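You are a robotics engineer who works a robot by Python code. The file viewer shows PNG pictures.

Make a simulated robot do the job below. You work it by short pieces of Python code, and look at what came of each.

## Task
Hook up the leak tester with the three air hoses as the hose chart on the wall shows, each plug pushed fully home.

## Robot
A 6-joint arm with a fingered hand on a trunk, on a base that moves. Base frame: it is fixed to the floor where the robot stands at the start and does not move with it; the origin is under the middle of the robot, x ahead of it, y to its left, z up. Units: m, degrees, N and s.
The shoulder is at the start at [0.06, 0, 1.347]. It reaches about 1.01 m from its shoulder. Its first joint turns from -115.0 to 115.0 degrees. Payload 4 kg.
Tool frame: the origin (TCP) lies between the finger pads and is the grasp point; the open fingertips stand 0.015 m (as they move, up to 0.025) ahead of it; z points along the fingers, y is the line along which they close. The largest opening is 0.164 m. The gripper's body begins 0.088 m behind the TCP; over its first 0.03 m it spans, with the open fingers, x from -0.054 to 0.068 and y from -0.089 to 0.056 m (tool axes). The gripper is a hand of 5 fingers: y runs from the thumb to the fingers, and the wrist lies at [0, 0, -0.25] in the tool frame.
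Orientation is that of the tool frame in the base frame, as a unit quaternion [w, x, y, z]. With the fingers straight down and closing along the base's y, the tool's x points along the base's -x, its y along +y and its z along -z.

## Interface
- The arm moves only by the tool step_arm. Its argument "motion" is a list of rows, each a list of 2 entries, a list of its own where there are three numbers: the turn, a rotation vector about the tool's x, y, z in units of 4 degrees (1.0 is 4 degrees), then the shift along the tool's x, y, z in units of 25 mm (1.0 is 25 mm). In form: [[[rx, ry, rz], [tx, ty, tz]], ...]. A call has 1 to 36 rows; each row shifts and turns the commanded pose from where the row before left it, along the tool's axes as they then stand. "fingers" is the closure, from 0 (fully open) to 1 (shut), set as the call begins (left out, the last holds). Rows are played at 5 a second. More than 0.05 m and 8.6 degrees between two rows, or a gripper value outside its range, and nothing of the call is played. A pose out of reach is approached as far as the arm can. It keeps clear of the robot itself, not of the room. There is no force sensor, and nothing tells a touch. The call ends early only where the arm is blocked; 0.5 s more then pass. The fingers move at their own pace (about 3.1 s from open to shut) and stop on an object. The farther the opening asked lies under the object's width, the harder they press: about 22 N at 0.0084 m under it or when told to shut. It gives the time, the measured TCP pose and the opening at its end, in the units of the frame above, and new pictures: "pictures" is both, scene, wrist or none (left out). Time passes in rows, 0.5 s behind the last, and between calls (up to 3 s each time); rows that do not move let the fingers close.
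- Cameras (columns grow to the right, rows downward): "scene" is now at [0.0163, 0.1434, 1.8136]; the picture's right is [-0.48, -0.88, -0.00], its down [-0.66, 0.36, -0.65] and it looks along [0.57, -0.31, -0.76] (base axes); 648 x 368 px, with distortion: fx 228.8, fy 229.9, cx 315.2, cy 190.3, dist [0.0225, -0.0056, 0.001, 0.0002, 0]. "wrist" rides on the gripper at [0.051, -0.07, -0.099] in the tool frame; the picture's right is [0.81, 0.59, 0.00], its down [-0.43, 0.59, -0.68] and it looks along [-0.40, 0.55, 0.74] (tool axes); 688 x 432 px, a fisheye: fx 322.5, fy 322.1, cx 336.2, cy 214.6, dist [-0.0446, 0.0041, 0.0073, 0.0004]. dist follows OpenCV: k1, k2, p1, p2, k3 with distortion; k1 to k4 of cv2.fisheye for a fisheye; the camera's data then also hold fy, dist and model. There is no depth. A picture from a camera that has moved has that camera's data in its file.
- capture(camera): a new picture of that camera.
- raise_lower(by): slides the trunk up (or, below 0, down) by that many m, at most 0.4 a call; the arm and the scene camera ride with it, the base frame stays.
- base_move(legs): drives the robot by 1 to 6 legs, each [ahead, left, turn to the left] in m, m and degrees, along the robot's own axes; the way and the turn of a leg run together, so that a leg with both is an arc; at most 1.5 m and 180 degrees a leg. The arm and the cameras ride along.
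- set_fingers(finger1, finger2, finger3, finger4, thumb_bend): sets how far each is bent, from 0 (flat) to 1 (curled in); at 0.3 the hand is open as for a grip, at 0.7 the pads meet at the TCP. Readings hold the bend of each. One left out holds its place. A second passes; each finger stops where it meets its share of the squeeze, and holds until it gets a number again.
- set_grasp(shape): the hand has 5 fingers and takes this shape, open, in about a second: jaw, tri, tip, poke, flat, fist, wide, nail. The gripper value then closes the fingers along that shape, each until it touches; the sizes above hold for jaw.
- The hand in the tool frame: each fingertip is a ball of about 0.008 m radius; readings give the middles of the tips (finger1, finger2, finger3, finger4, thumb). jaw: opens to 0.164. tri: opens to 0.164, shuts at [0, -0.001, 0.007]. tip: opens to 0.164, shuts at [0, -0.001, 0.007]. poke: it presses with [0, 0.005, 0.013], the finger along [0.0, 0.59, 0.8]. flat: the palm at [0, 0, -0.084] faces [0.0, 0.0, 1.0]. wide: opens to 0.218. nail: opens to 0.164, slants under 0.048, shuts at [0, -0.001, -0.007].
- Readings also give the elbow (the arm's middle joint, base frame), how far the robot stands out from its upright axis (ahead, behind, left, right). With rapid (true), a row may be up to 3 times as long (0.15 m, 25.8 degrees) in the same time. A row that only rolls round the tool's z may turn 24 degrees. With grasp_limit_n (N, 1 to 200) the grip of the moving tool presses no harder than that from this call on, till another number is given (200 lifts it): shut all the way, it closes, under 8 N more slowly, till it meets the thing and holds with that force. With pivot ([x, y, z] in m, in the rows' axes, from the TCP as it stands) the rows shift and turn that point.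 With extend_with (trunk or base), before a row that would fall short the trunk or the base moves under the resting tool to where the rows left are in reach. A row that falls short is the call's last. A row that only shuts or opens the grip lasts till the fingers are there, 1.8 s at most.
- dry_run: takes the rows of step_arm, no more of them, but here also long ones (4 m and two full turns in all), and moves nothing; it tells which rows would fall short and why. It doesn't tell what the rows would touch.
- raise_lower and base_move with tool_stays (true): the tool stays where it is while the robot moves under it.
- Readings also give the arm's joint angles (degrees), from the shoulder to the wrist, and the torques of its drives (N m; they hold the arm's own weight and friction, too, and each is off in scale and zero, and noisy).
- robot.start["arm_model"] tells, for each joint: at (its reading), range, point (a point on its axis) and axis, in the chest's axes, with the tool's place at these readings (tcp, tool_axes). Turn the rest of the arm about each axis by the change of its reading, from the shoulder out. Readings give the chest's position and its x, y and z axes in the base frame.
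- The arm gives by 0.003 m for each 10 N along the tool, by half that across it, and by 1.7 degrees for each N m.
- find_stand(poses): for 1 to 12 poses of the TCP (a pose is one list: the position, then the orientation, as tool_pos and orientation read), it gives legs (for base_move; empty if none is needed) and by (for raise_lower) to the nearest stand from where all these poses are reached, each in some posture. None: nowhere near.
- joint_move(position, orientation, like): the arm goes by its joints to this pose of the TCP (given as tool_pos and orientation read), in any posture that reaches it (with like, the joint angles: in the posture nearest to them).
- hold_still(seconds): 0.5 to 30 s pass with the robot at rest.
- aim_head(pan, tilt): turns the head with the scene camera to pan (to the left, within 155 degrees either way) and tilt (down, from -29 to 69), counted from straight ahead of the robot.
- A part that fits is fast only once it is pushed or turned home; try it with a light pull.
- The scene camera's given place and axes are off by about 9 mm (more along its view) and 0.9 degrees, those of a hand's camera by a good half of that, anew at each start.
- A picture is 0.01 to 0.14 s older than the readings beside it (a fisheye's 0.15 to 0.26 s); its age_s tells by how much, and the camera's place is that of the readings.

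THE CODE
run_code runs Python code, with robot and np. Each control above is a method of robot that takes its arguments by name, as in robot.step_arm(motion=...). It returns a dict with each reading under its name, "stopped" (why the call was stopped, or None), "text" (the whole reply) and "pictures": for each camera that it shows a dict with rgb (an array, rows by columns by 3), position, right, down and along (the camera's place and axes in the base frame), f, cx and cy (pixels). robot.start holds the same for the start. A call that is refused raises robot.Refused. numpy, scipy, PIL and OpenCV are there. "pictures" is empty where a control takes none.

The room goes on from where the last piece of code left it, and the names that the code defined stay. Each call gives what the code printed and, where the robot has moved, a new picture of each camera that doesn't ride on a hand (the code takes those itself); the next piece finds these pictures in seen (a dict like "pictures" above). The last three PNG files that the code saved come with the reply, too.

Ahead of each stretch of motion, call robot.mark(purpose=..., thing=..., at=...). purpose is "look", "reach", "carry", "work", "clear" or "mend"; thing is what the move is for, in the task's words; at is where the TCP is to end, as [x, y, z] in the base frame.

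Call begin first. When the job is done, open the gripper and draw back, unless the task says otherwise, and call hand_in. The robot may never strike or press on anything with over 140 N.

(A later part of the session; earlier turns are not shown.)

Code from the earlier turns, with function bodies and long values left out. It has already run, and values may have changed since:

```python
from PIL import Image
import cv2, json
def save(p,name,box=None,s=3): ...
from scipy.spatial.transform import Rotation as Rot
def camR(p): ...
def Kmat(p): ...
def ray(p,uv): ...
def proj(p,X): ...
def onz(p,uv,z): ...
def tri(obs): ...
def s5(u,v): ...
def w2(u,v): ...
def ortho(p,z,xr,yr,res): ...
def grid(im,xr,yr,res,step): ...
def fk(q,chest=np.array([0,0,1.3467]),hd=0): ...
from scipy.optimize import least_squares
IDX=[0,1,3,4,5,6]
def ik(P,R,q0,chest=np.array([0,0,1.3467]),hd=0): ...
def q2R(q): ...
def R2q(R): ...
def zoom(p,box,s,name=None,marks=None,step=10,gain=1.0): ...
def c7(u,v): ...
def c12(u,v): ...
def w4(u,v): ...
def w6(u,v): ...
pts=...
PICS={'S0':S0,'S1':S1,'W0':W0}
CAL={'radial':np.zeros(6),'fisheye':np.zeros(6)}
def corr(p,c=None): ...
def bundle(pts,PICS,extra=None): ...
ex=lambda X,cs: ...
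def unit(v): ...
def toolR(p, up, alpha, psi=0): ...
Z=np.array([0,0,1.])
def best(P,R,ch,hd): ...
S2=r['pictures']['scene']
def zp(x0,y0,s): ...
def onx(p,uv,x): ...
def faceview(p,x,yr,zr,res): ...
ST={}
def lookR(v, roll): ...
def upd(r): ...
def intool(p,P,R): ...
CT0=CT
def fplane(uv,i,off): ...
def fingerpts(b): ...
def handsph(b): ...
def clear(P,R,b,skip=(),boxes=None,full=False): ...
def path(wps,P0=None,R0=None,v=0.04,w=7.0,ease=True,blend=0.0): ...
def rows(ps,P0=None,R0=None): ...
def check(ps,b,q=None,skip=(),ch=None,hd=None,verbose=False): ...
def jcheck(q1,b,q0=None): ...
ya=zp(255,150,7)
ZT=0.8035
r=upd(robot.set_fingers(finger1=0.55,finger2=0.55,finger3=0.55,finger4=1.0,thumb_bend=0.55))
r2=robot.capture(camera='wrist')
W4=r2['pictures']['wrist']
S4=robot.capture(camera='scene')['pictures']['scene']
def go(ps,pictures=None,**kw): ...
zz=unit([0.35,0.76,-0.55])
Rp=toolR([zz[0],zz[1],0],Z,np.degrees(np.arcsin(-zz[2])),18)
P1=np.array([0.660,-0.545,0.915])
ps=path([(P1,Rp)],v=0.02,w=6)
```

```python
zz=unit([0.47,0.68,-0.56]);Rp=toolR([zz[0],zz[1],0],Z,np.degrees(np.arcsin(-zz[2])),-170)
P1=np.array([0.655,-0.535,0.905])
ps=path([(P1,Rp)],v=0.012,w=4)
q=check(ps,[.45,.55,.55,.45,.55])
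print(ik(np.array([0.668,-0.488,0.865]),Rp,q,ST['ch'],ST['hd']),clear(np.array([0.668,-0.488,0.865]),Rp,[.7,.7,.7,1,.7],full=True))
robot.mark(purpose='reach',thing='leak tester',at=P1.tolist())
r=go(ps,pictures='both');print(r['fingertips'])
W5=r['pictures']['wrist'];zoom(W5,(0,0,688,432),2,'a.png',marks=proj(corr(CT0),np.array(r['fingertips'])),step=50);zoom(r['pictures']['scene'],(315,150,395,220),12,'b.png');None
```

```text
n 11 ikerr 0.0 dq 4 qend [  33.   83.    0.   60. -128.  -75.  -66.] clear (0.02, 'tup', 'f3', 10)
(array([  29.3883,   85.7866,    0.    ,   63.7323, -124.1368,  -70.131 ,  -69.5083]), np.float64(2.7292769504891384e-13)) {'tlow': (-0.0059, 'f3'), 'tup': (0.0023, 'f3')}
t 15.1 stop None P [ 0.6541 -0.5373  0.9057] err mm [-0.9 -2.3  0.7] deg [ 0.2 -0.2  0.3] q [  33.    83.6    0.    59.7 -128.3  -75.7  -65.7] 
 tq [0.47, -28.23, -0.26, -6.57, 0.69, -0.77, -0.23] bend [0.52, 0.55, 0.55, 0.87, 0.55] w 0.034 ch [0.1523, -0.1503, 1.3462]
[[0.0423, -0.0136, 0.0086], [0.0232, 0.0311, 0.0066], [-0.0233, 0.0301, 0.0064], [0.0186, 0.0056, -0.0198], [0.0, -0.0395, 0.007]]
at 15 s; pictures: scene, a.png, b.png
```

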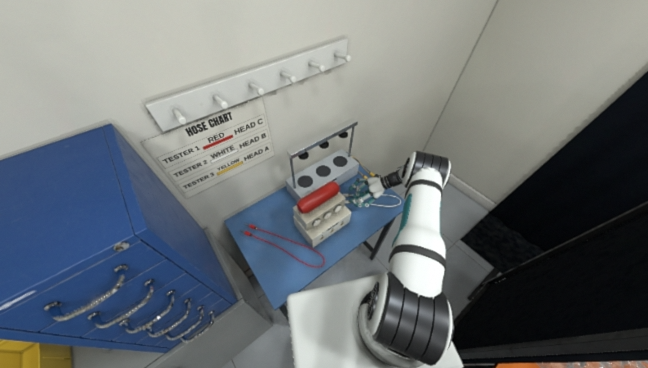

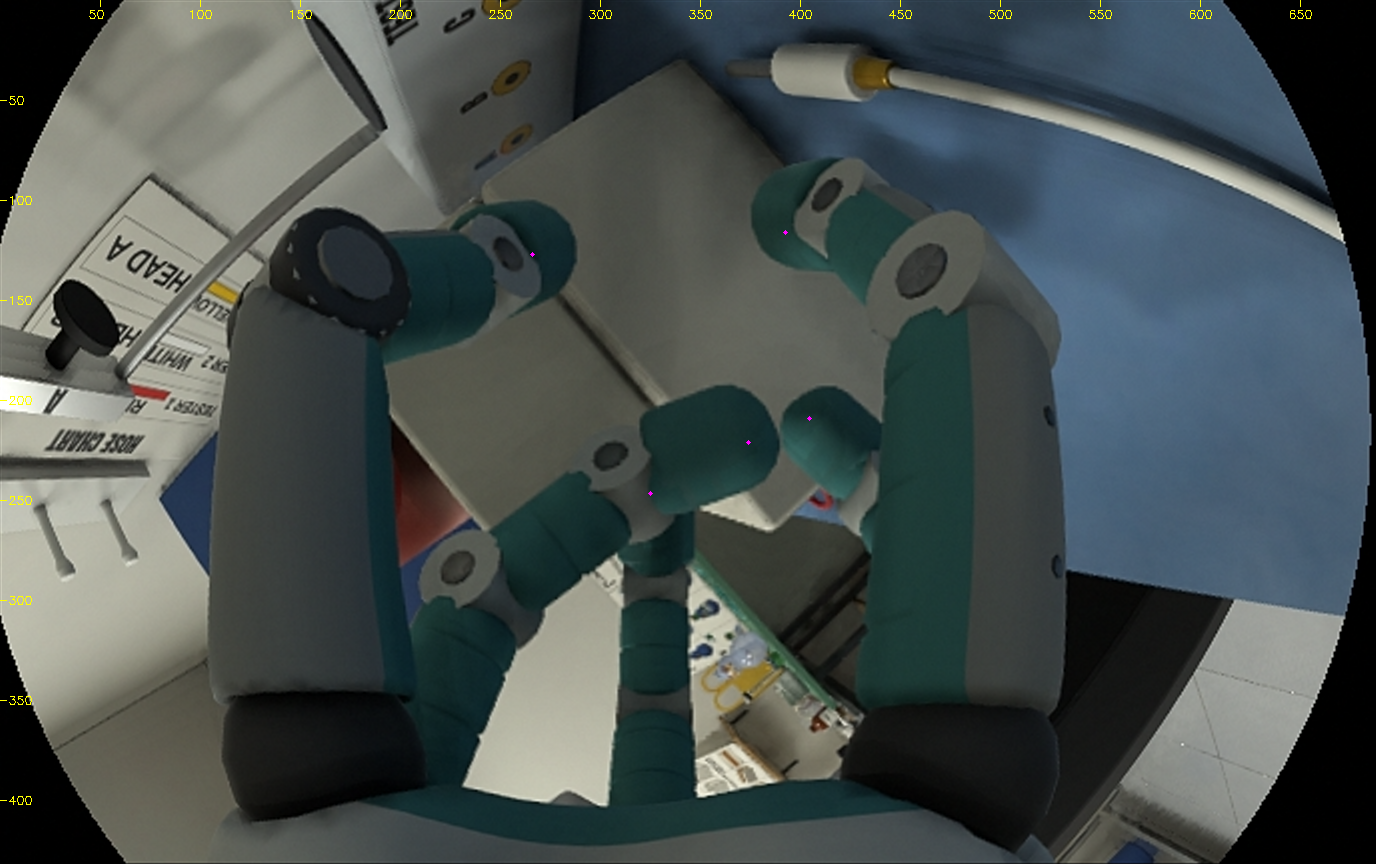

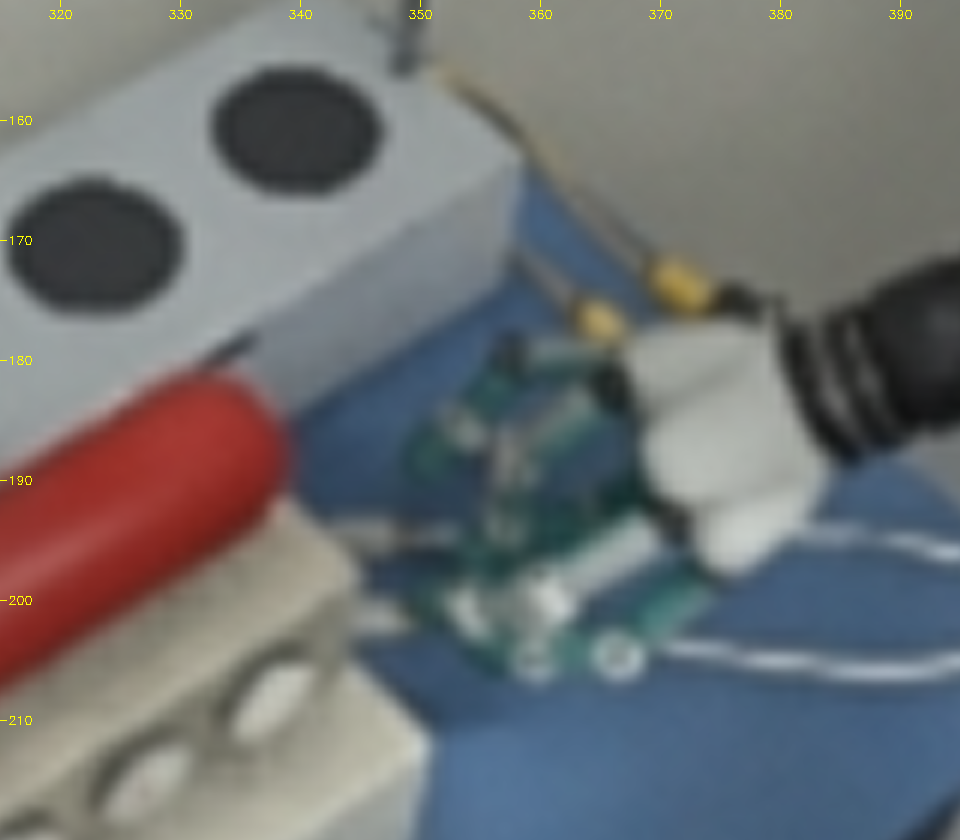

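```python
r=upd(robot.set_fingers(finger1=0.68,finger2=0.68,finger3=0.68,thumb_bend=0.68));print(r['text'])
W6=robot.capture(camera='wrist')['pictures']['wrist'];zoom(W6,(0,0,688,432),2,'a.png',marks=proj(corr(CT0),np.array(r['fingertips'])),step=50)
print('f4 .83',[fplane(w2(*u),3,0.008) for u in[(458,566),(611,455)]],'th .55',[fplane(w2(*u),4,0.008) for u in[(358,263),(507,254)]],'f1 .52',[fplane(w2(*u),0,0.008) for u in[(921,270),(827,194)]])
zoom(W5,(215,0,335,100),9,'b.png',gain=1.5);zoom(W5,(335,0,475,70),8,'c.png',gain=1.5);None
```

```text
time: 16.4
tool_pos: [0.6538, -0.5372, 0.9054]
orientation: [0.433, -0.477, 0.743, 0.182]
gripper_width: 0.006
shape: fingers
bend: [0.62, 0.64, 0.63, 0.95, 0.68]
fingertips: [[0.0196, -0.0063, 0.0093], [0.0113, 0.0155, 0.0091], [-0.0114, 0.0157, 0.0089], [0.021, 0.0057, -0.0368], [-0.0014, -0.0119, 0.0069]]
joint angles: [33.0, 83.5, 0.0, 60.0, -128.3, -75.5, -65.8]
joint torques: [0.2, -27.89, -0.29, -6.8, 0.65, -0.79, -0.22]
elbow: [0.3906, -0.4769, 1.3486]
trunk travel left (down, up): [-0.875, 0.115]
robot x, y, heading: [0.1528, -0.151, -25.3]
stands out: [0.704, 0.327, 0.315, 0.402]
chest position: [0.1523, -0.1502, 1.3462]
chest axes: [[0.9049, -0.4256, -0.0019], [0.4256, 0.9049, 0.0005], [0.0015, -0.0013, 1.0]]
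head pan, tilt: [-12.1, 54.0]
f4 .83 [array([ 0.0335, -0.0422]), array([ 0.0048, -0.0227])] th .55 [array([ 0.0666, -0.0435]), array([ 0.0486, -0.0158])] f1 .52 [array([ 0.065 , -0.0439]), array([ 0.0592, -0.011 ])]
at 16 s; pictures: scene, a.png, b.png, c.png
```

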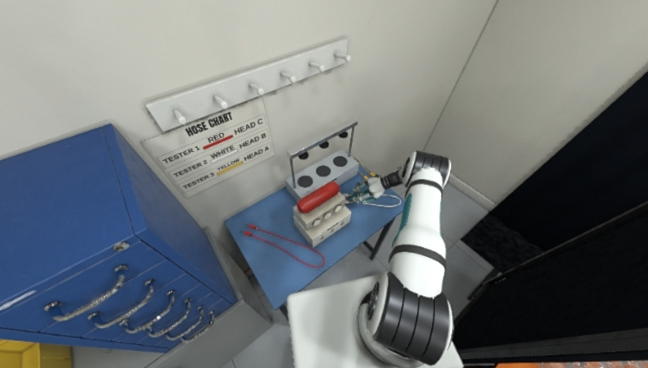

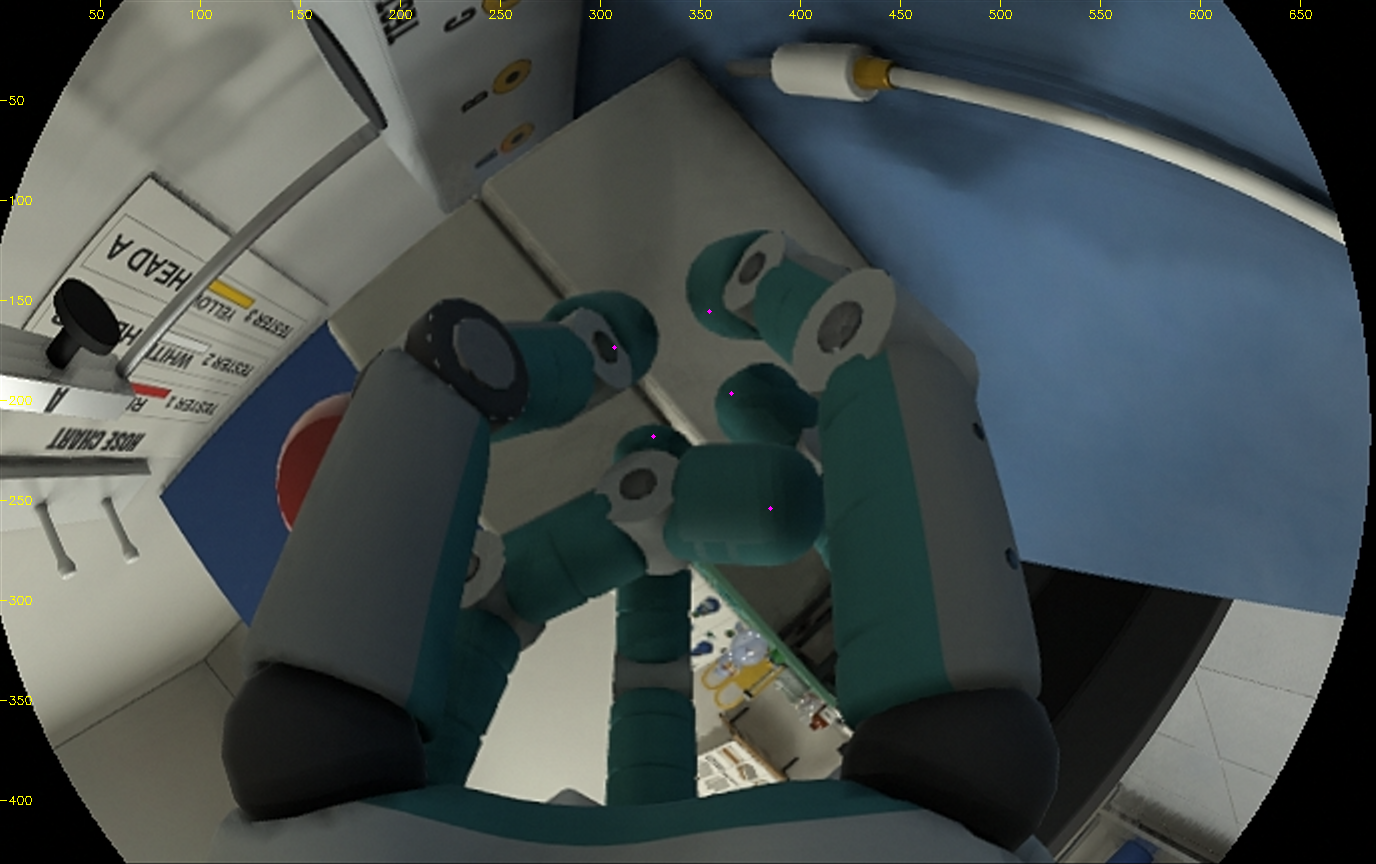

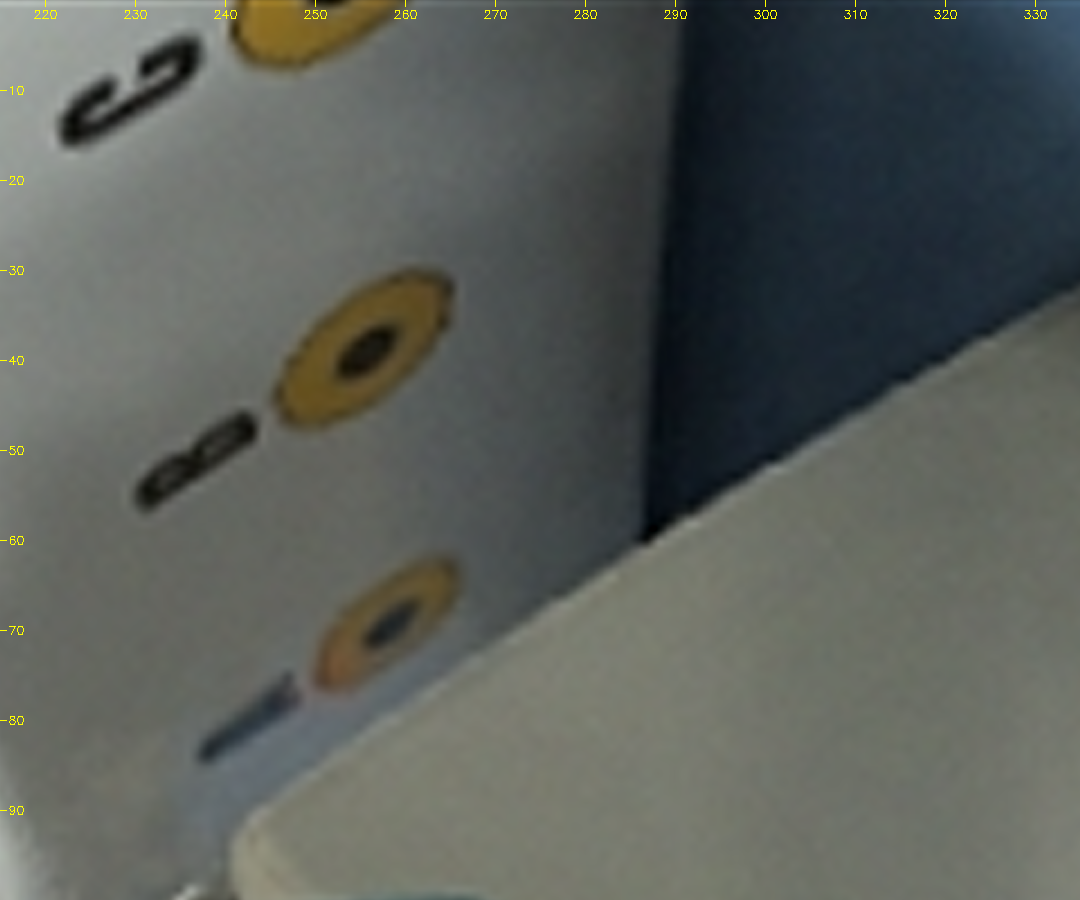

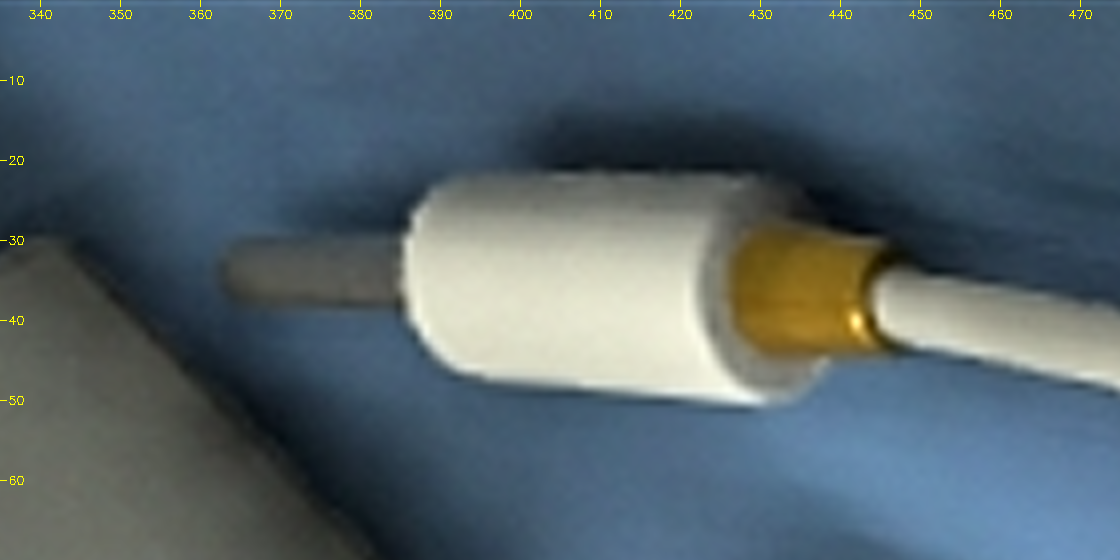

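```python
PICS['W5']=W5;va=zp(215,0,9);vb=zp(335,0,8)
pts['pB']=[('W3',ya(429,421)),('W5',va(367,351))];pts['pA']=[('W3',ya(348,620)),('W5',va(389,626))]
pts['tBRb']+=[('W5',vb(58,238))];pts['tBRt']+=[('W5',va(235,835))];pts['w2']+=[('W5',vb(612,285))]
pts['tFRt']+=[('W5',w2(772,530))]
cs,cw,X,s=bundle(pts,PICS,ex);print(np.degrees(cs[:3]),cs[3:],np.degrees(cw[:3]),cw[3:],np.sqrt(np.mean(s.fun**2)))
for k in('FL','pA','pB','pC','p1','p2','p3','tBRb','tBRt','tFRt','tFRb','uBRt','w1','w2'):print(k,X[k])
CAL['radial']=cs;CAL['fisheye']=cw
def jac(q):
    p,R,pp=fk(q,ST['ch'],ST['hd']);J=[]
    for i in IDX:
        q2=np.array(q,float);q2[i]+=0.01;J.append((fk(q2,ST['ch'],ST['hd'])[0]-p)/np.radians(0.01))
    return np.array(J)
def force(r,r0):
    J=jac(np.array(r['joint angles']));dt=(np.array(r['joint torques'])-np.array(r0['joint torques']))[IDX]
    w=np.array([1,.5,1,2,2,0.]);return np.linalg.lstsq(J*w[:,None],dt*w,rcond=None)[0].round(1)
ft=np.array(r['fingertips']);reach=(ft@Rp.T)[:,1].max()+0.008;print(reach)
yc0=X['tBRt'][1]*0.5+X['tFRt'][1]*0.5-reach
Pc=np.array([0.668,yc0,0.862]);print(Pc)
check(path([(Pc-[0,0.012,0],Rp),(Pc-[0,0.004,0],Rp)],v=0.015),[.63,.64,.63,.95,.68])
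```

```text
[ 1.2853 -0.6631  0.1511] [-0.0013  0.0052  0.0038] [-0.699   0.561  -0.2671] [ 0.0036 -0.0009 -0.0026] 0.6480096457116964
FL [0.4812 0.0238 0.799 ]
pA [ 0.8017 -0.364   0.8393]
pB [ 0.8014 -0.4243  0.8392]
pC [ 0.802  -0.483   0.8383]
p1 [ 0.5979 -0.2953  0.8366]
p2 [ 0.5981 -0.3551  0.8358]
p3 [ 0.5967 -0.4161  0.837 ]
tBRb [ 0.7427 -0.4719  0.8009]
tBRt [ 0.7434 -0.4724  0.889 ]
tFRt [ 0.5959 -0.4685  0.8885]
tFRb [ 0.5957 -0.4698  0.8021]
uBRt [ 0.7434 -0.4677  0.9564]
w1 [ 0.7274 -0.5583  0.8059]
w2 [ 0.6945 -0.5307  0.8068]
0.02790009522159298
[ 0.668  -0.4984  0.862 ]
n 6 ikerr 0.0 dq 2 qend [  30.   88.    0.   60. -125.  -72.  -68.] clear (-0.0028, 'tlow', 'f3', 5)
at 16 s; pictures: none, as the robot has not moved
```

```python
Pc=np.array([0.668,-0.4984,0.857])
robot.mark(purpose='reach',thing='leak tester',at=(Pc-[0,0.005,0]).tolist())
r0=go(path([(Pc-[0,0.014,-0.004],Rp),(Pc-[0,0.005,0],Rp)],v=0.015),pictures='both');print(r0['fingertips'])
robot.mark(purpose='work',thing='leak tester (try whether it slides aside)',at=(Pc+[0,0.007,0]).tolist())
r1=go(path([(Pc+[0,0.007,0],Rp)],v=0.003),pictures='both');print(force(r1,r0),r1['fingertips'])
def sbs(name,*ims): 
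    h=max(i.shape[0] for i in ims);Image.fromarray(np.hstack([np.pad(i,((0,h-i.shape[0]),(0,4),(0,0))) for i in ims])).save(name)
sbs('a.png',*[zoom(x['pictures']['scene'],(280,170,370,255),7) for x in(r0,r1)])
zoom(r1['pictures']['wrist'],(0,0,688,432),2,'b.png',step=50,gain=1.4);None
```

```text
t 17.9 stop None P [ 0.6685 -0.5031  0.8571] err mm [0.5 0.3 0.1] deg [ 0.2 -0.   0.1] q [  30.1   88.7    0.    58.2 -125.4  -72.1  -67.7] 
 tq [0.54, -28.04, -0.25, -6.19, 0.71, -0.72, -0.25] bend [0.67, 0.68, 0.68, 1.0, 0.68] w 0.0001 ch [0.1524, -0.1499, 1.3462]
[[0.0126, -0.0041, 0.0075], [0.0071, 0.0101, 0.0067], [-0.0071, 0.0105, 0.0077], [0.0197, 0.0057, -0.0466], [-0.0014, -0.0119, 0.0069]]
t 19.4 stop None P [ 0.668  -0.4939  0.8586] err mm [ 0.  -2.5  1.6] deg [-0.2  0.1 -0.1] q [  29.6   87.1    0.    61.6 -124.6  -70.4  -69. ] 
 tq [-3.04, -23.98, -0.27, -3.52, 0.25, -2.04, -0.21] bend [0.67, 0.67, 0.7, 1.0, 0.68] w 0.0001 ch [0.1518, -0.1515, 1.3474]
[ 0.2  7.7 -0.5] [[0.0126, -0.0041, 0.0075], [0.0084, 0.0101, 0.0076], [-0.005, 0.0081, 0.0051], [0.0197, 0.0057, -0.0466], [-0.0014, -0.0119, 0.0069]]
at 19 s; pictures: scene, a.png, b.png
```

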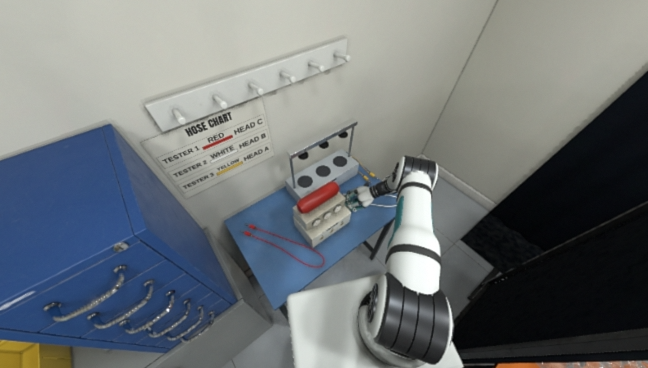

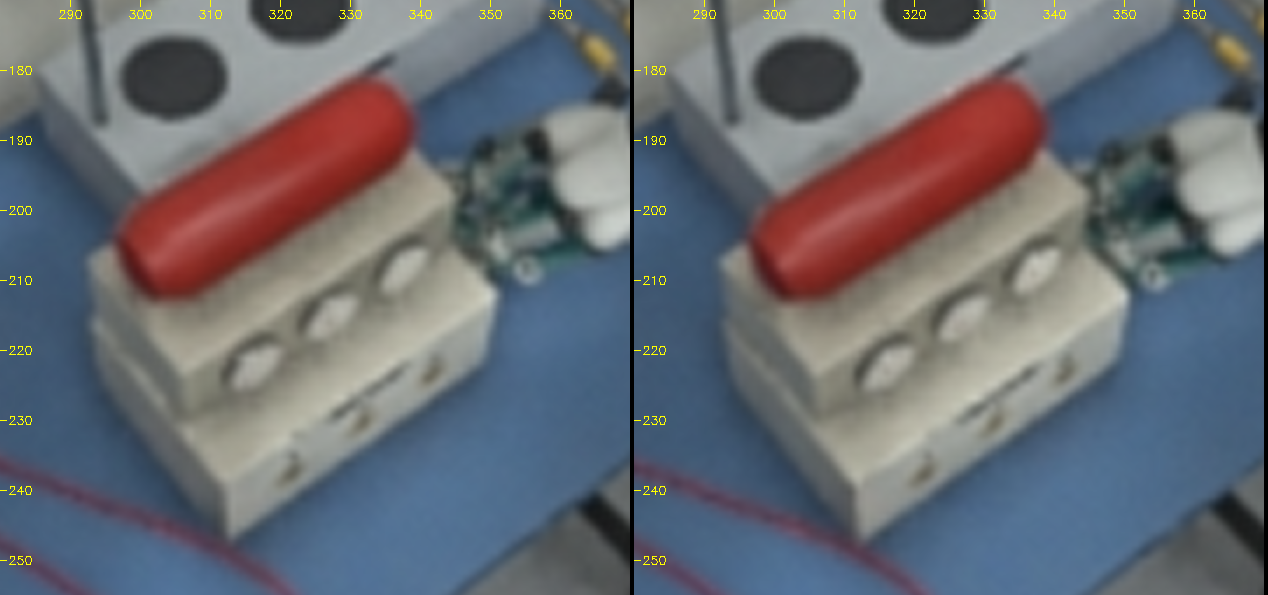

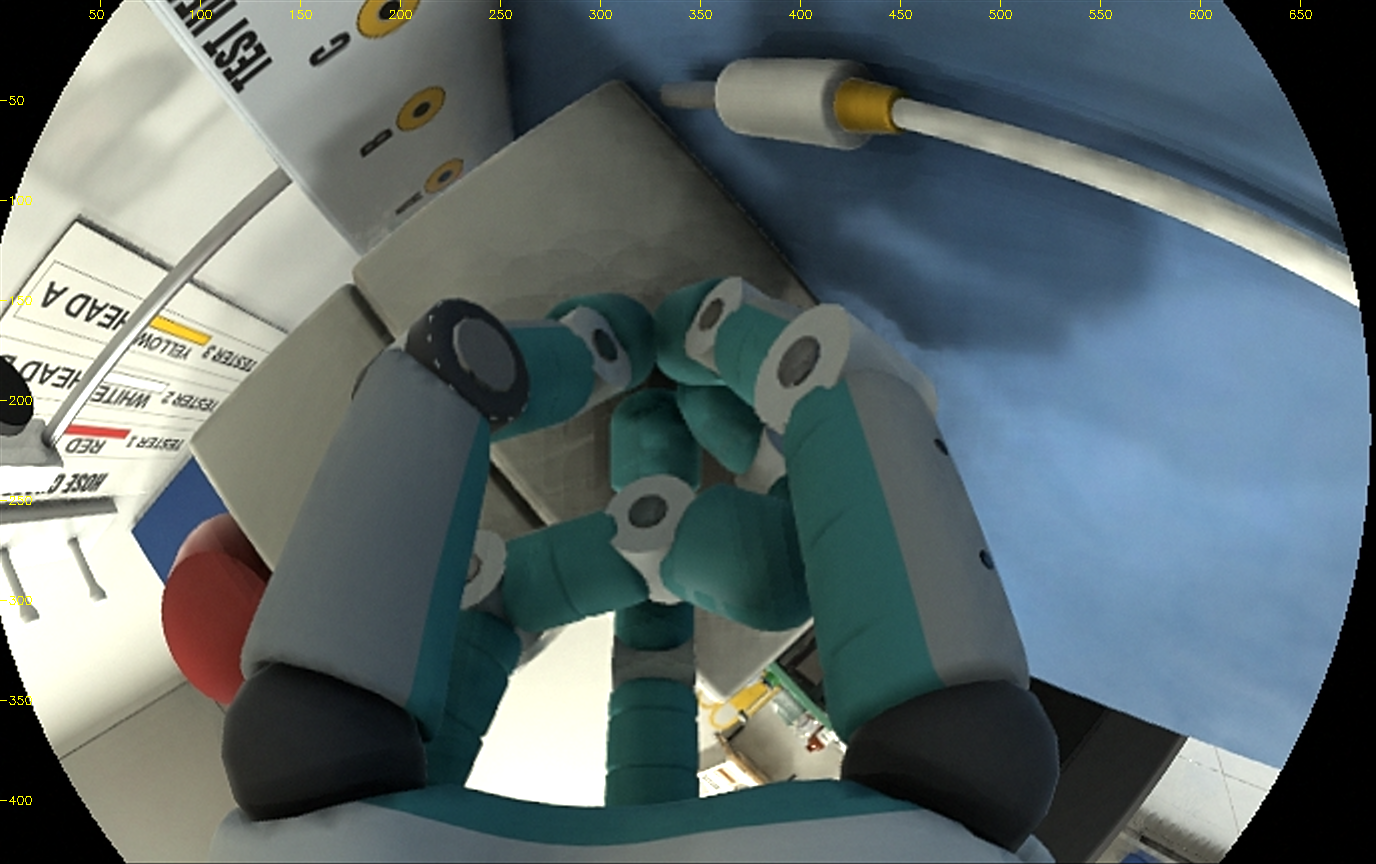

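```python
Pa=ST['P'].copy();Ra=ST['R'].copy()
robot.mark(purpose='work',thing='leak tester (try whether it slides aside)',at=(Pa+[0,0.010,0]).tolist())
r2=go(path([(Pa+[0,0.010,0],Ra)],v=0.003),pictures='both');print(force(r2,r0),r2['fingertips'])
sbs('a.png',*[zoom(x['pictures']['scene'],(280,170,370,255),7) for x in(r0,r2)])
sbs('b.png',*[zoom(x['pictures']['wrist'],(130,0,380,160),3,step=50,gain=1.4) for x in(r1,r2)])
```

```text
t 20.8 stop None P [ 0.6642 -0.4894  0.8584] err mm [-3.8 -5.5 -0.2] deg [ 0.1 -0.2  0.5] q [  29.4   86.6    0.    62.9 -124.4  -70.2  -69.8] 
 tq [-10.67, -19.95, -0.34, -0.79, 0.73, -2.5, -0.05] bend [0.67, 0.67, 0.73, 1.0, 0.68] w 0.0001 ch [0.1509, -0.1506, 1.3463]
[ 8.7 18.3 -6. ] [[0.0126, -0.0041, 0.0075], [0.0088, 0.0106, 0.0071], [-0.0021, 0.0034, 0.0019], [0.0197, 0.0057, -0.0466], [-0.0014, -0.0119, 0.0069]]
at 21 s; pictures: scene, a.png, b.png
```

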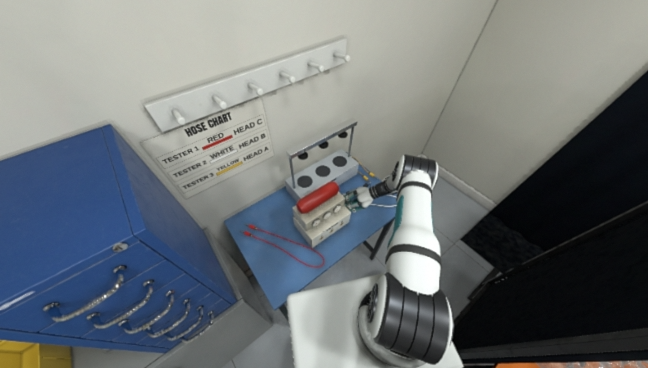

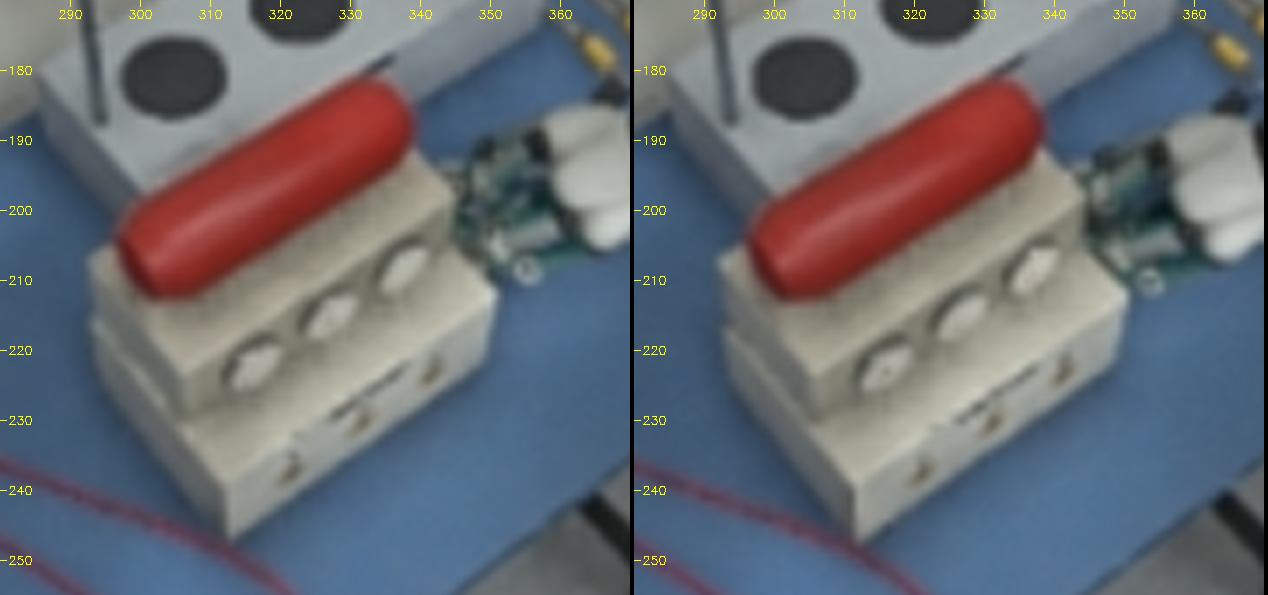

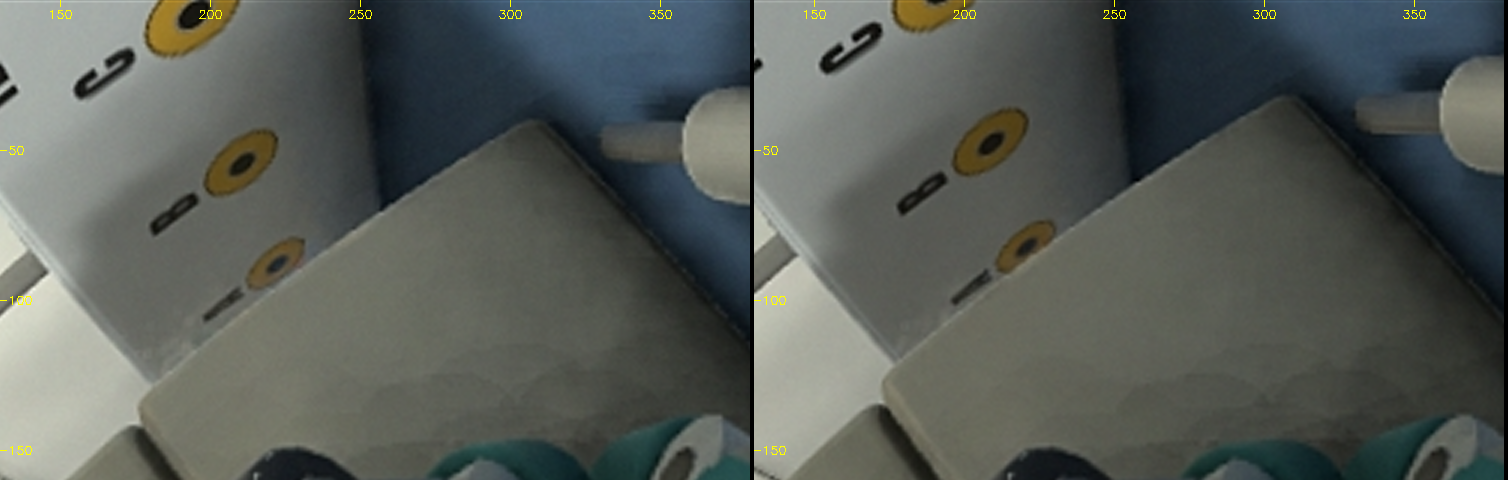

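```python
Pa=ST['P'].copy();Ra=ST['R'].copy()
robot.mark(purpose='work',thing='leak tester (try whether it slides aside)',at=(Pa+[0,0.014,0]).tolist())
r3=go(path([(Pa+[0.001,0.014,-0.001],Ra)],v=0.004),pictures='both');print(force(r3,r0),r3['fingertips'])
sbs('a.png',*[zoom(x['pictures']['scene'],(280,170,370,255),7) for x in(r0,r3)])
sbs('b.png',*[zoom(x['pictures']['wrist'],(130,0,380,160),3,step=50,gain=1.4,marks=proj(corr(x['pictures']['wrist']),np.array([X[k] for k in('pA','pB','pC','tBRb','tBRt')]))) for x in(r1,r3)])
```

```text
t 22.3 stop None P [ 0.6658 -0.4819  0.8601] err mm [ 0.6 -6.5  2.7] deg [-0.4  0.  -0.1] q [  28.8   84.9    0.    66.2 -123.5  -68.4  -71.3] 
 tq [-18.72, -17.43, -0.45, 3.4, 1.33, -5.02, 0.0] bend [0.66, 0.69, 0.76, 1.0, 0.69] w 0.0 ch [0.1506, -0.1547, 1.3468]
[14.4 32.5 -4.5] [[0.0124, -0.0059, 0.0071], [0.0101, 0.0064, 0.0067], [0.0017, -0.002, -0.0015], [0.0197, 0.0057, -0.0466], [0.0002, -0.0136, 0.0074]]
at 22 s; pictures: scene, a.png, b.png
```

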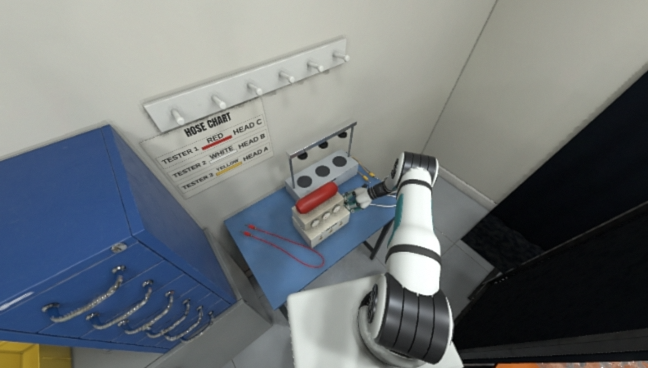

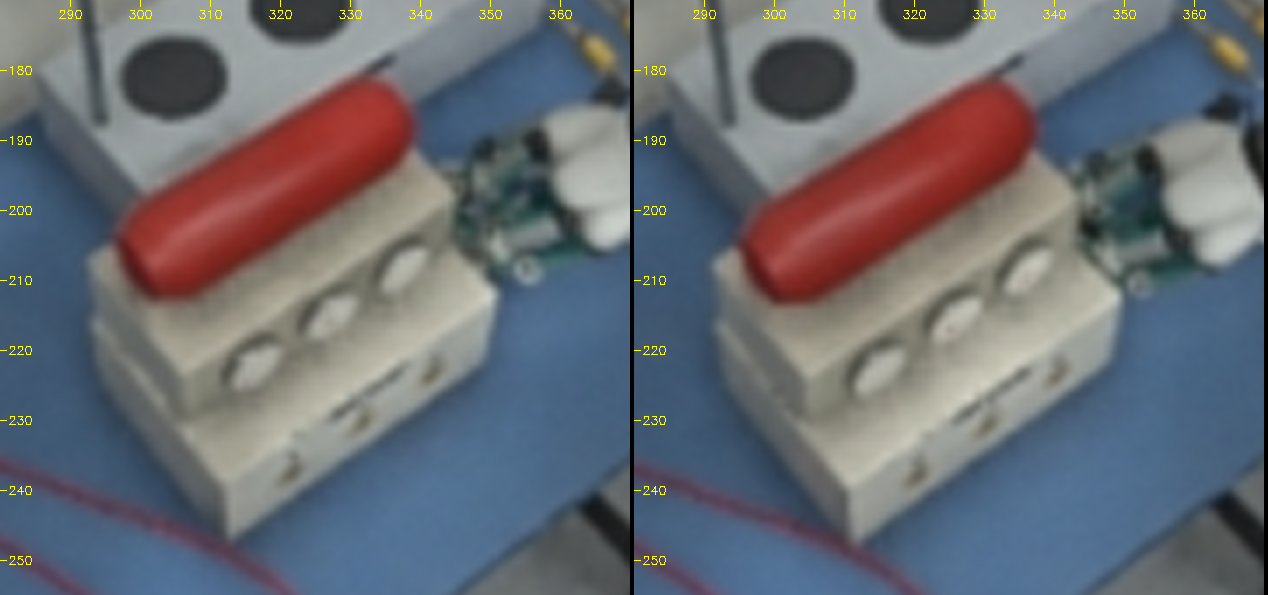

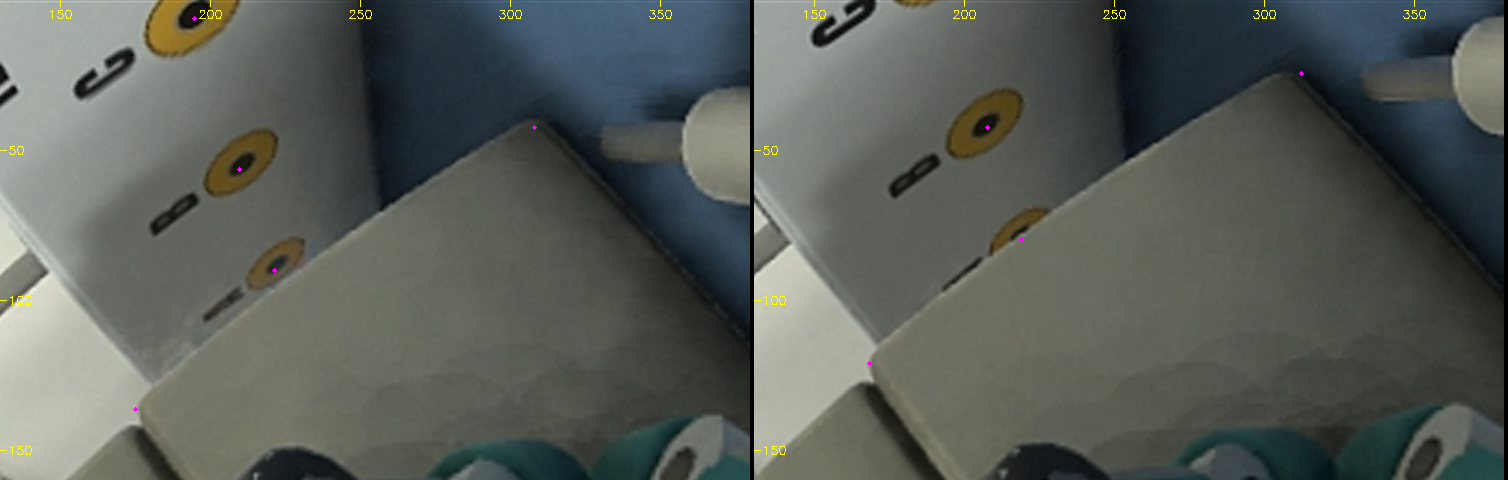

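```python
def shift(a,b,box):
    x0,y0,x1,y1=box;A=cv2.cvtColor(np.asarray(a['rgb']).astype(np.uint8),cv2.COLOR_RGB2GRAY).astype(np.float32);B=cv2.cvtColor(np.asarray(b['rgb']).astype(np.uint8),cv2.COLOR_RGB2GRAY).astype(np.float32)
    M=np.array([[1,0,x0],[0,1,y0]],np.float32)
    _,M=cv2.findTransformECC(A[y0:y1,x0:x1].copy(),B,M,cv2.MOTION_TRANSLATION,(3,100,1e-6),None,3);return (M[:,2]-[x0,y0]).round(2)
for x in(r1,r2,r3):
    print([shift(r0['pictures']['scene'],x['pictures']['scene'],b) for b in[(300,205,340,245),(296,195,315,225),(295,152,348,178),(238,215,275,245),(170,100,265,190)]])
```

```text
[array([-0.24,  0.04]), array([-0.25,  0.1 ]), array([-0.23,  0.01]), array([-0.32, -0.02]), array([-0.41,  0.16])]
[array([-0.51,  0.07]), array([-0.56,  0.11]), array([-0.49,  0.03]), array([-0.55,  0.12]), array([-0.72,  0.32])]
[array([-1.49,  0.38]), array([-1.44,  0.38]), array([-0.77,  0.06]), array([-1.34,  0.01]), array([-1.3 ,  0.54])]
at 22 s; pictures: none, as the robot has not moved
```

```python
for x in(r0,r1,r2,r3):
    F=np.array(x['fingertips'])@q2R(x['orientation']).T+x['tool_pos'];print((F[:,1]+0.008).round(4),F[2],x['robot x, y, heading'])
def warpto(pa,pb,planez):
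    # pb as seen from pa for the plane z
    h,w=np.asarray(pa['rgb']).shape[:2];pa=corr(pa);pb=corr(pb)
    u,v=np.meshgrid(np.arange(w),np.arange(h));n=cv2.undistortPoints(np.stack([u,v],-1).reshape(-1,1,2).astype(float),Kmat(pa),np.array(pa['dist'])).reshape(-1,2)
    d=np.c_[n,np.ones(len(n))]@camR(pa).T;Xp=pa['position']+d*((planez-pa['position'][2])/np.minimum(d[:,2],-0.05))[:,None]
    uv=proj(pb,Xp).reshape(h,w,2).astype(np.float32);q=dict(pb);q['rgb']=cv2.remap(np.asarray(pb['rgb']).astype(np.uint8),uv[...,0],uv[...,1],cv2.INTER_CUBIC);return q
for x in(r1,r2,r3):
    print([shift(r0['pictures']['scene'],warpto(r0['pictures']['scene'],x['pictures']['scene'],z),b) for b,z in[((300,205,340,245),.88),((296,195,315,225),.96),((295,152,348,178),.89),((238,215,262,240),.8),((220,210,236,232),.8),((170,100,265,190),1.15)]])
```

```text
[-0.4989 -0.4896 -0.4809 -0.5351 -0.4953] [ 0.6642 -0.4889  0.8571] [0.1528, -0.151, -25.3]
[-0.4898 -0.4806 -0.4758 -0.5257 -0.4862] [ 0.6643 -0.4838  0.8586] [0.1528, -0.1512, -25.3]
[-0.4852 -0.4764 -0.4773 -0.5215 -0.4815] [ 0.6625 -0.4853  0.8585] [0.1527, -0.1511, -25.3]
[-0.4788 -0.472  -0.4768 -0.5139 -0.4754] [ 0.6665 -0.4848  0.8599] [0.1528, -0.1512, -25.3]
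[array([ 0.01, -0.07]), array([ 0.05, -0.05]), array([ 0.05, -0.03]), array([ 0.3 , -0.08]), array([-0.02, -0.01]), array([-0.08, -0.02])]
[array([-0.02, -0.08]), array([-0.01, -0.09]), array([-0.05, -0.09]), array([ 0.01, -0.  ]), array([ 0.03, -0.02]), array([-0.18, -0.03])]
[array([-0.82,  0.12]), array([-0.68,  0.07]), array([-0.24, -0.09]), array([-0.38, -0.13]), array([-0.07,  0.04]), array([-0.41,  0.09])]
at 22 s; pictures: none, as the robot has not moved
```

```python
Pa=ST['P'].copy();Ra=ST['R'].copy()
robot.mark(purpose='work',thing='leak tester (slide it off the sockets of the heads)',at=(Pa+[0,0.012,0]).tolist())
r4=go(path([(Pa+[0,0.012,-0.002],Ra)],v=0.004),pictures='both');print(force(r4,r0),r4['fingertips'])
x=r4;F=np.array(x['fingertips'])@q2R(x['orientation']).T+x['tool_pos'];print((F[:,1]+0.008).round(4))
print([shift(r0['pictures']['scene'],warpto(r0['pictures']['scene'],x['pictures']['scene'],z),b) for b,z in[((300,205,340,245),.88),((296,195,315,225),.96),((295,152,348,178),.89),((238,215,262,240),.8),((220,210,236,232),.8),((170,100,265,190),1.15)]])
sbs('a.png',*[zoom(x['pictures']['scene'],(280,170,370,255),7) for x in(r0,r4)])
sbs('b.png',*[zoom(x['pictures']['wrist'],(130,0,380,160),3,step=50,gain=1.4,marks=proj(corr(x['pictures']['wrist']),np.array([X[k] for k in('pA','pB','pC','tBRb','tBRt')]))) for x in(r1,r4)])
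```

```text
t 23.7 stop None P [ 0.6677 -0.4726  0.8619] err mm [ 1.9 -2.7  3.8] deg [ 0.  -0.3 -0. ] q [  28.2   84.1    0.    68.  -122.4  -67.8  -72.2] 
 tq [-19.12, -8.91, -0.43, 7.71, -1.15, -3.87, -0.05] bend [0.65, 0.68, 0.77, 1.0, 0.7] w 0.0012 ch [0.1505, -0.1544, 1.3471]
[  9.4  36.5 -15.4] [[0.0157, -0.0079, 0.0084], [0.0144, 0.0061, 0.0053], [0.0062, -0.0034, -0.0026], [0.0197, 0.0057, -0.0466], [0.0001, -0.013, 0.0061]]
[-0.4715 -0.4662 -0.4715 -0.5046 -0.4667]
[array([-2.09,  0.64]), array([-1.84,  0.55]), array([-0.12, -0.04]), array([-0.33, -0.12]), array([0.05, 0.05]), array([-0.31,  0.07])]
at 24 s; pictures: scene, a.png, b.png
```

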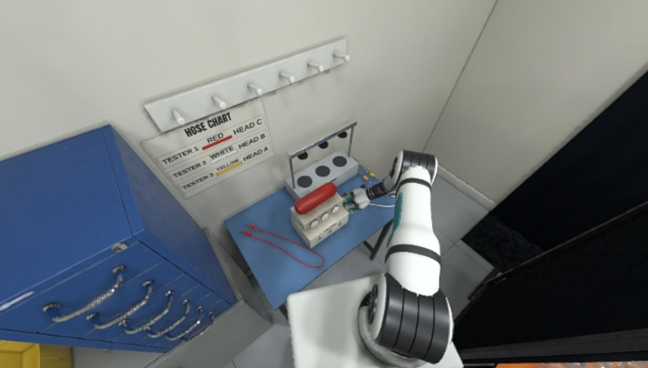

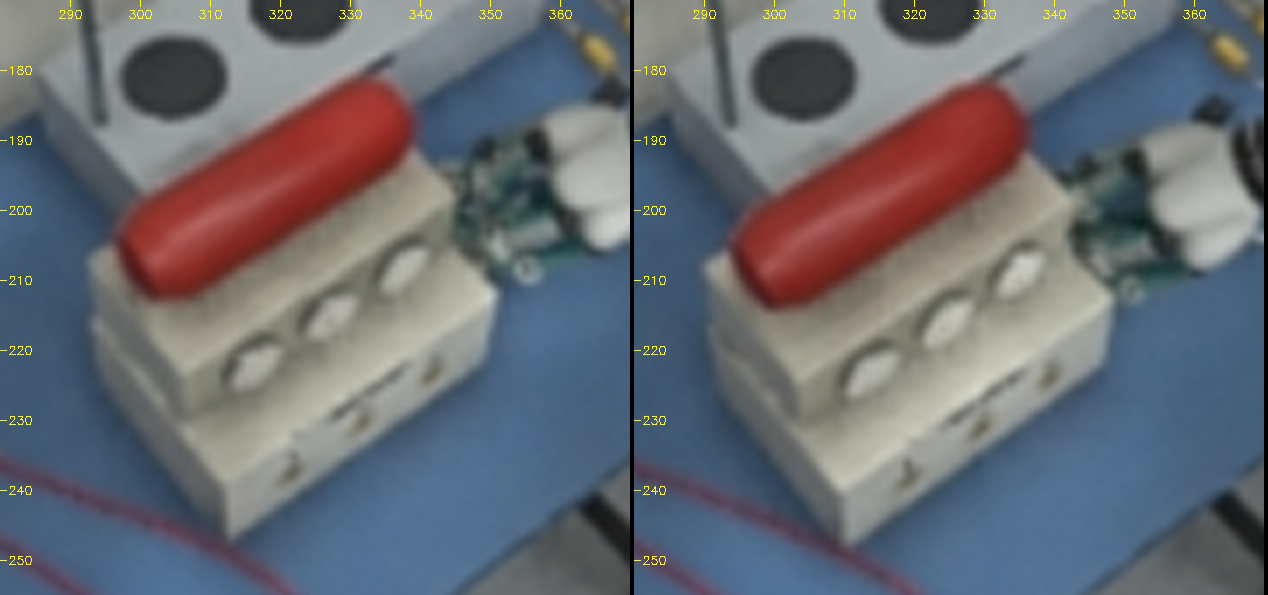

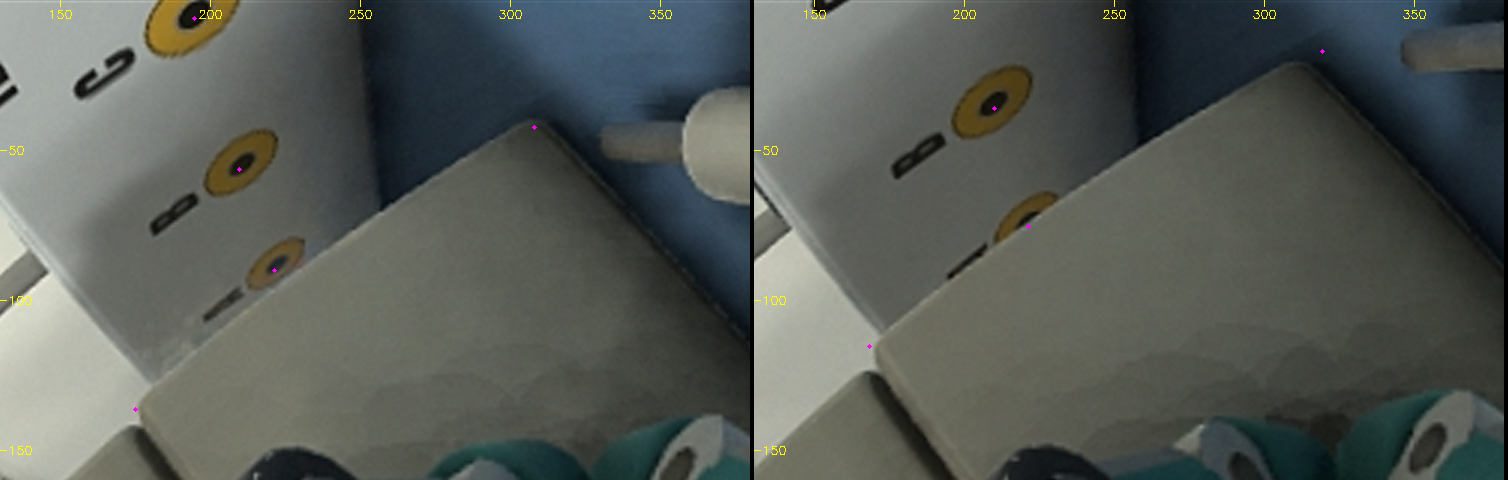

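```python
from scipy.ndimage import map_coordinates,gaussian_filter
TC=np.array([0.6697,-0.357,0.0]);ZT=0.799
def rect(x,y,z,d=0.004):
    ax=[np.arange(a[0],a[1]+1e-9,d) if isinstance(a,tuple) else np.array([a]) for a in(x,y,z)]
    return np.stack(np.meshgrid(*ax,indexing='ij'),-1).reshape(-1,3)
TPts=np.vstack([rect(0.597,(-0.47,-0.244),(0.80,0.889)),rect((0.597,0.638),(-0.476,-0.238),0.889),rect(0.638,(-0.466,-0.248),(0.89,0.956)),rect((0.638,0.665),(-0.472,-0.242),0.956),
  rect((0.575,0.597),(-0.48,-0.26),0.80),rect((0.665,0.735),(-0.47,-0.245),0.99),rect((0.597,0.743),-0.244,(0.81,0.889))])
HPts=np.vstack([rect((0.83,0.94),(-0.70,-0.35),0.888),rect((0.86,0.89),(-0.72,-0.33),1.10)])
def samp(p,Xp,sig):
    im=np.asarray(p['rgb']).astype(np.float32);uv=proj(corr(p),Xp)
    return np.stack([map_coordinates(gaussian_filter(im[...,k],sig),[uv[:,1],uv[:,0]],order=1) for k in range(3)],1)
def mv(Xp,x,c=TC): return (Xp-c)@Rot.from_euler('z',x[2],degrees=True).as_matrix().T+c+[x[0]/1000,x[1]/1000,0]
def track(p,x0,Pts=TPts,c=TC,ref=None):
    x=np.array(list(x0)+[1.0],float);ref=S2 if ref is None else ref
    for sig in(2,1,0.6):
        A=samp(ref,Pts,sig);im=np.asarray(p['rgb']).astype(np.float32);G=[gaussian_filter(im[...,k],sig) for k in range(3)];pc=corr(p)
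        def f(x):
            uv=proj(pc,mv(Pts,x,c));return (np.stack([map_coordinates(g,[uv[:,1],uv[:,0]],order=1) for g in G],1)*x[3]-A).ravel()
        x=least_squares(f,x,loss='cauchy',f_scale=12,diff_step=None,x_scale=[1,1,.3,.01],jac=lambda x:np.stack([(f(x+d)-f(x-d))/(2*d.sum()) for d in np.diag([.5,.5,.2,.01])],1),max_nfev=25).x
    return x[:3].round(1)
for x in(r0,r2,r3,r4):
    p=x['pictures']['scene'];print(track(p,[0,0,0]),track(p,[0,0,0],HPts,np.array([.877,-.525,0])))
print(F)
```

```text
[-2.  -1.7 -1.2] [-0.1  0.2 -0. ]
[-1.9 -1.5 -1.3] [-0.1  0.1 -0. ]
[-0.6  1.3 -1.2] [0.3 0.5 0. ]
[ 1.1  6.9 -1. ] [-0.1  0.2 -0. ]
[[ 0.6759 -0.4795  0.8456]
 [ 0.6625 -0.4742  0.8463]
 [ 0.6684 -0.4795  0.8589]
 [ 0.6376 -0.5126  0.8713]
 [ 0.6818 -0.4747  0.8604]]
at 24 s; pictures: none, as the robot has not moved
```

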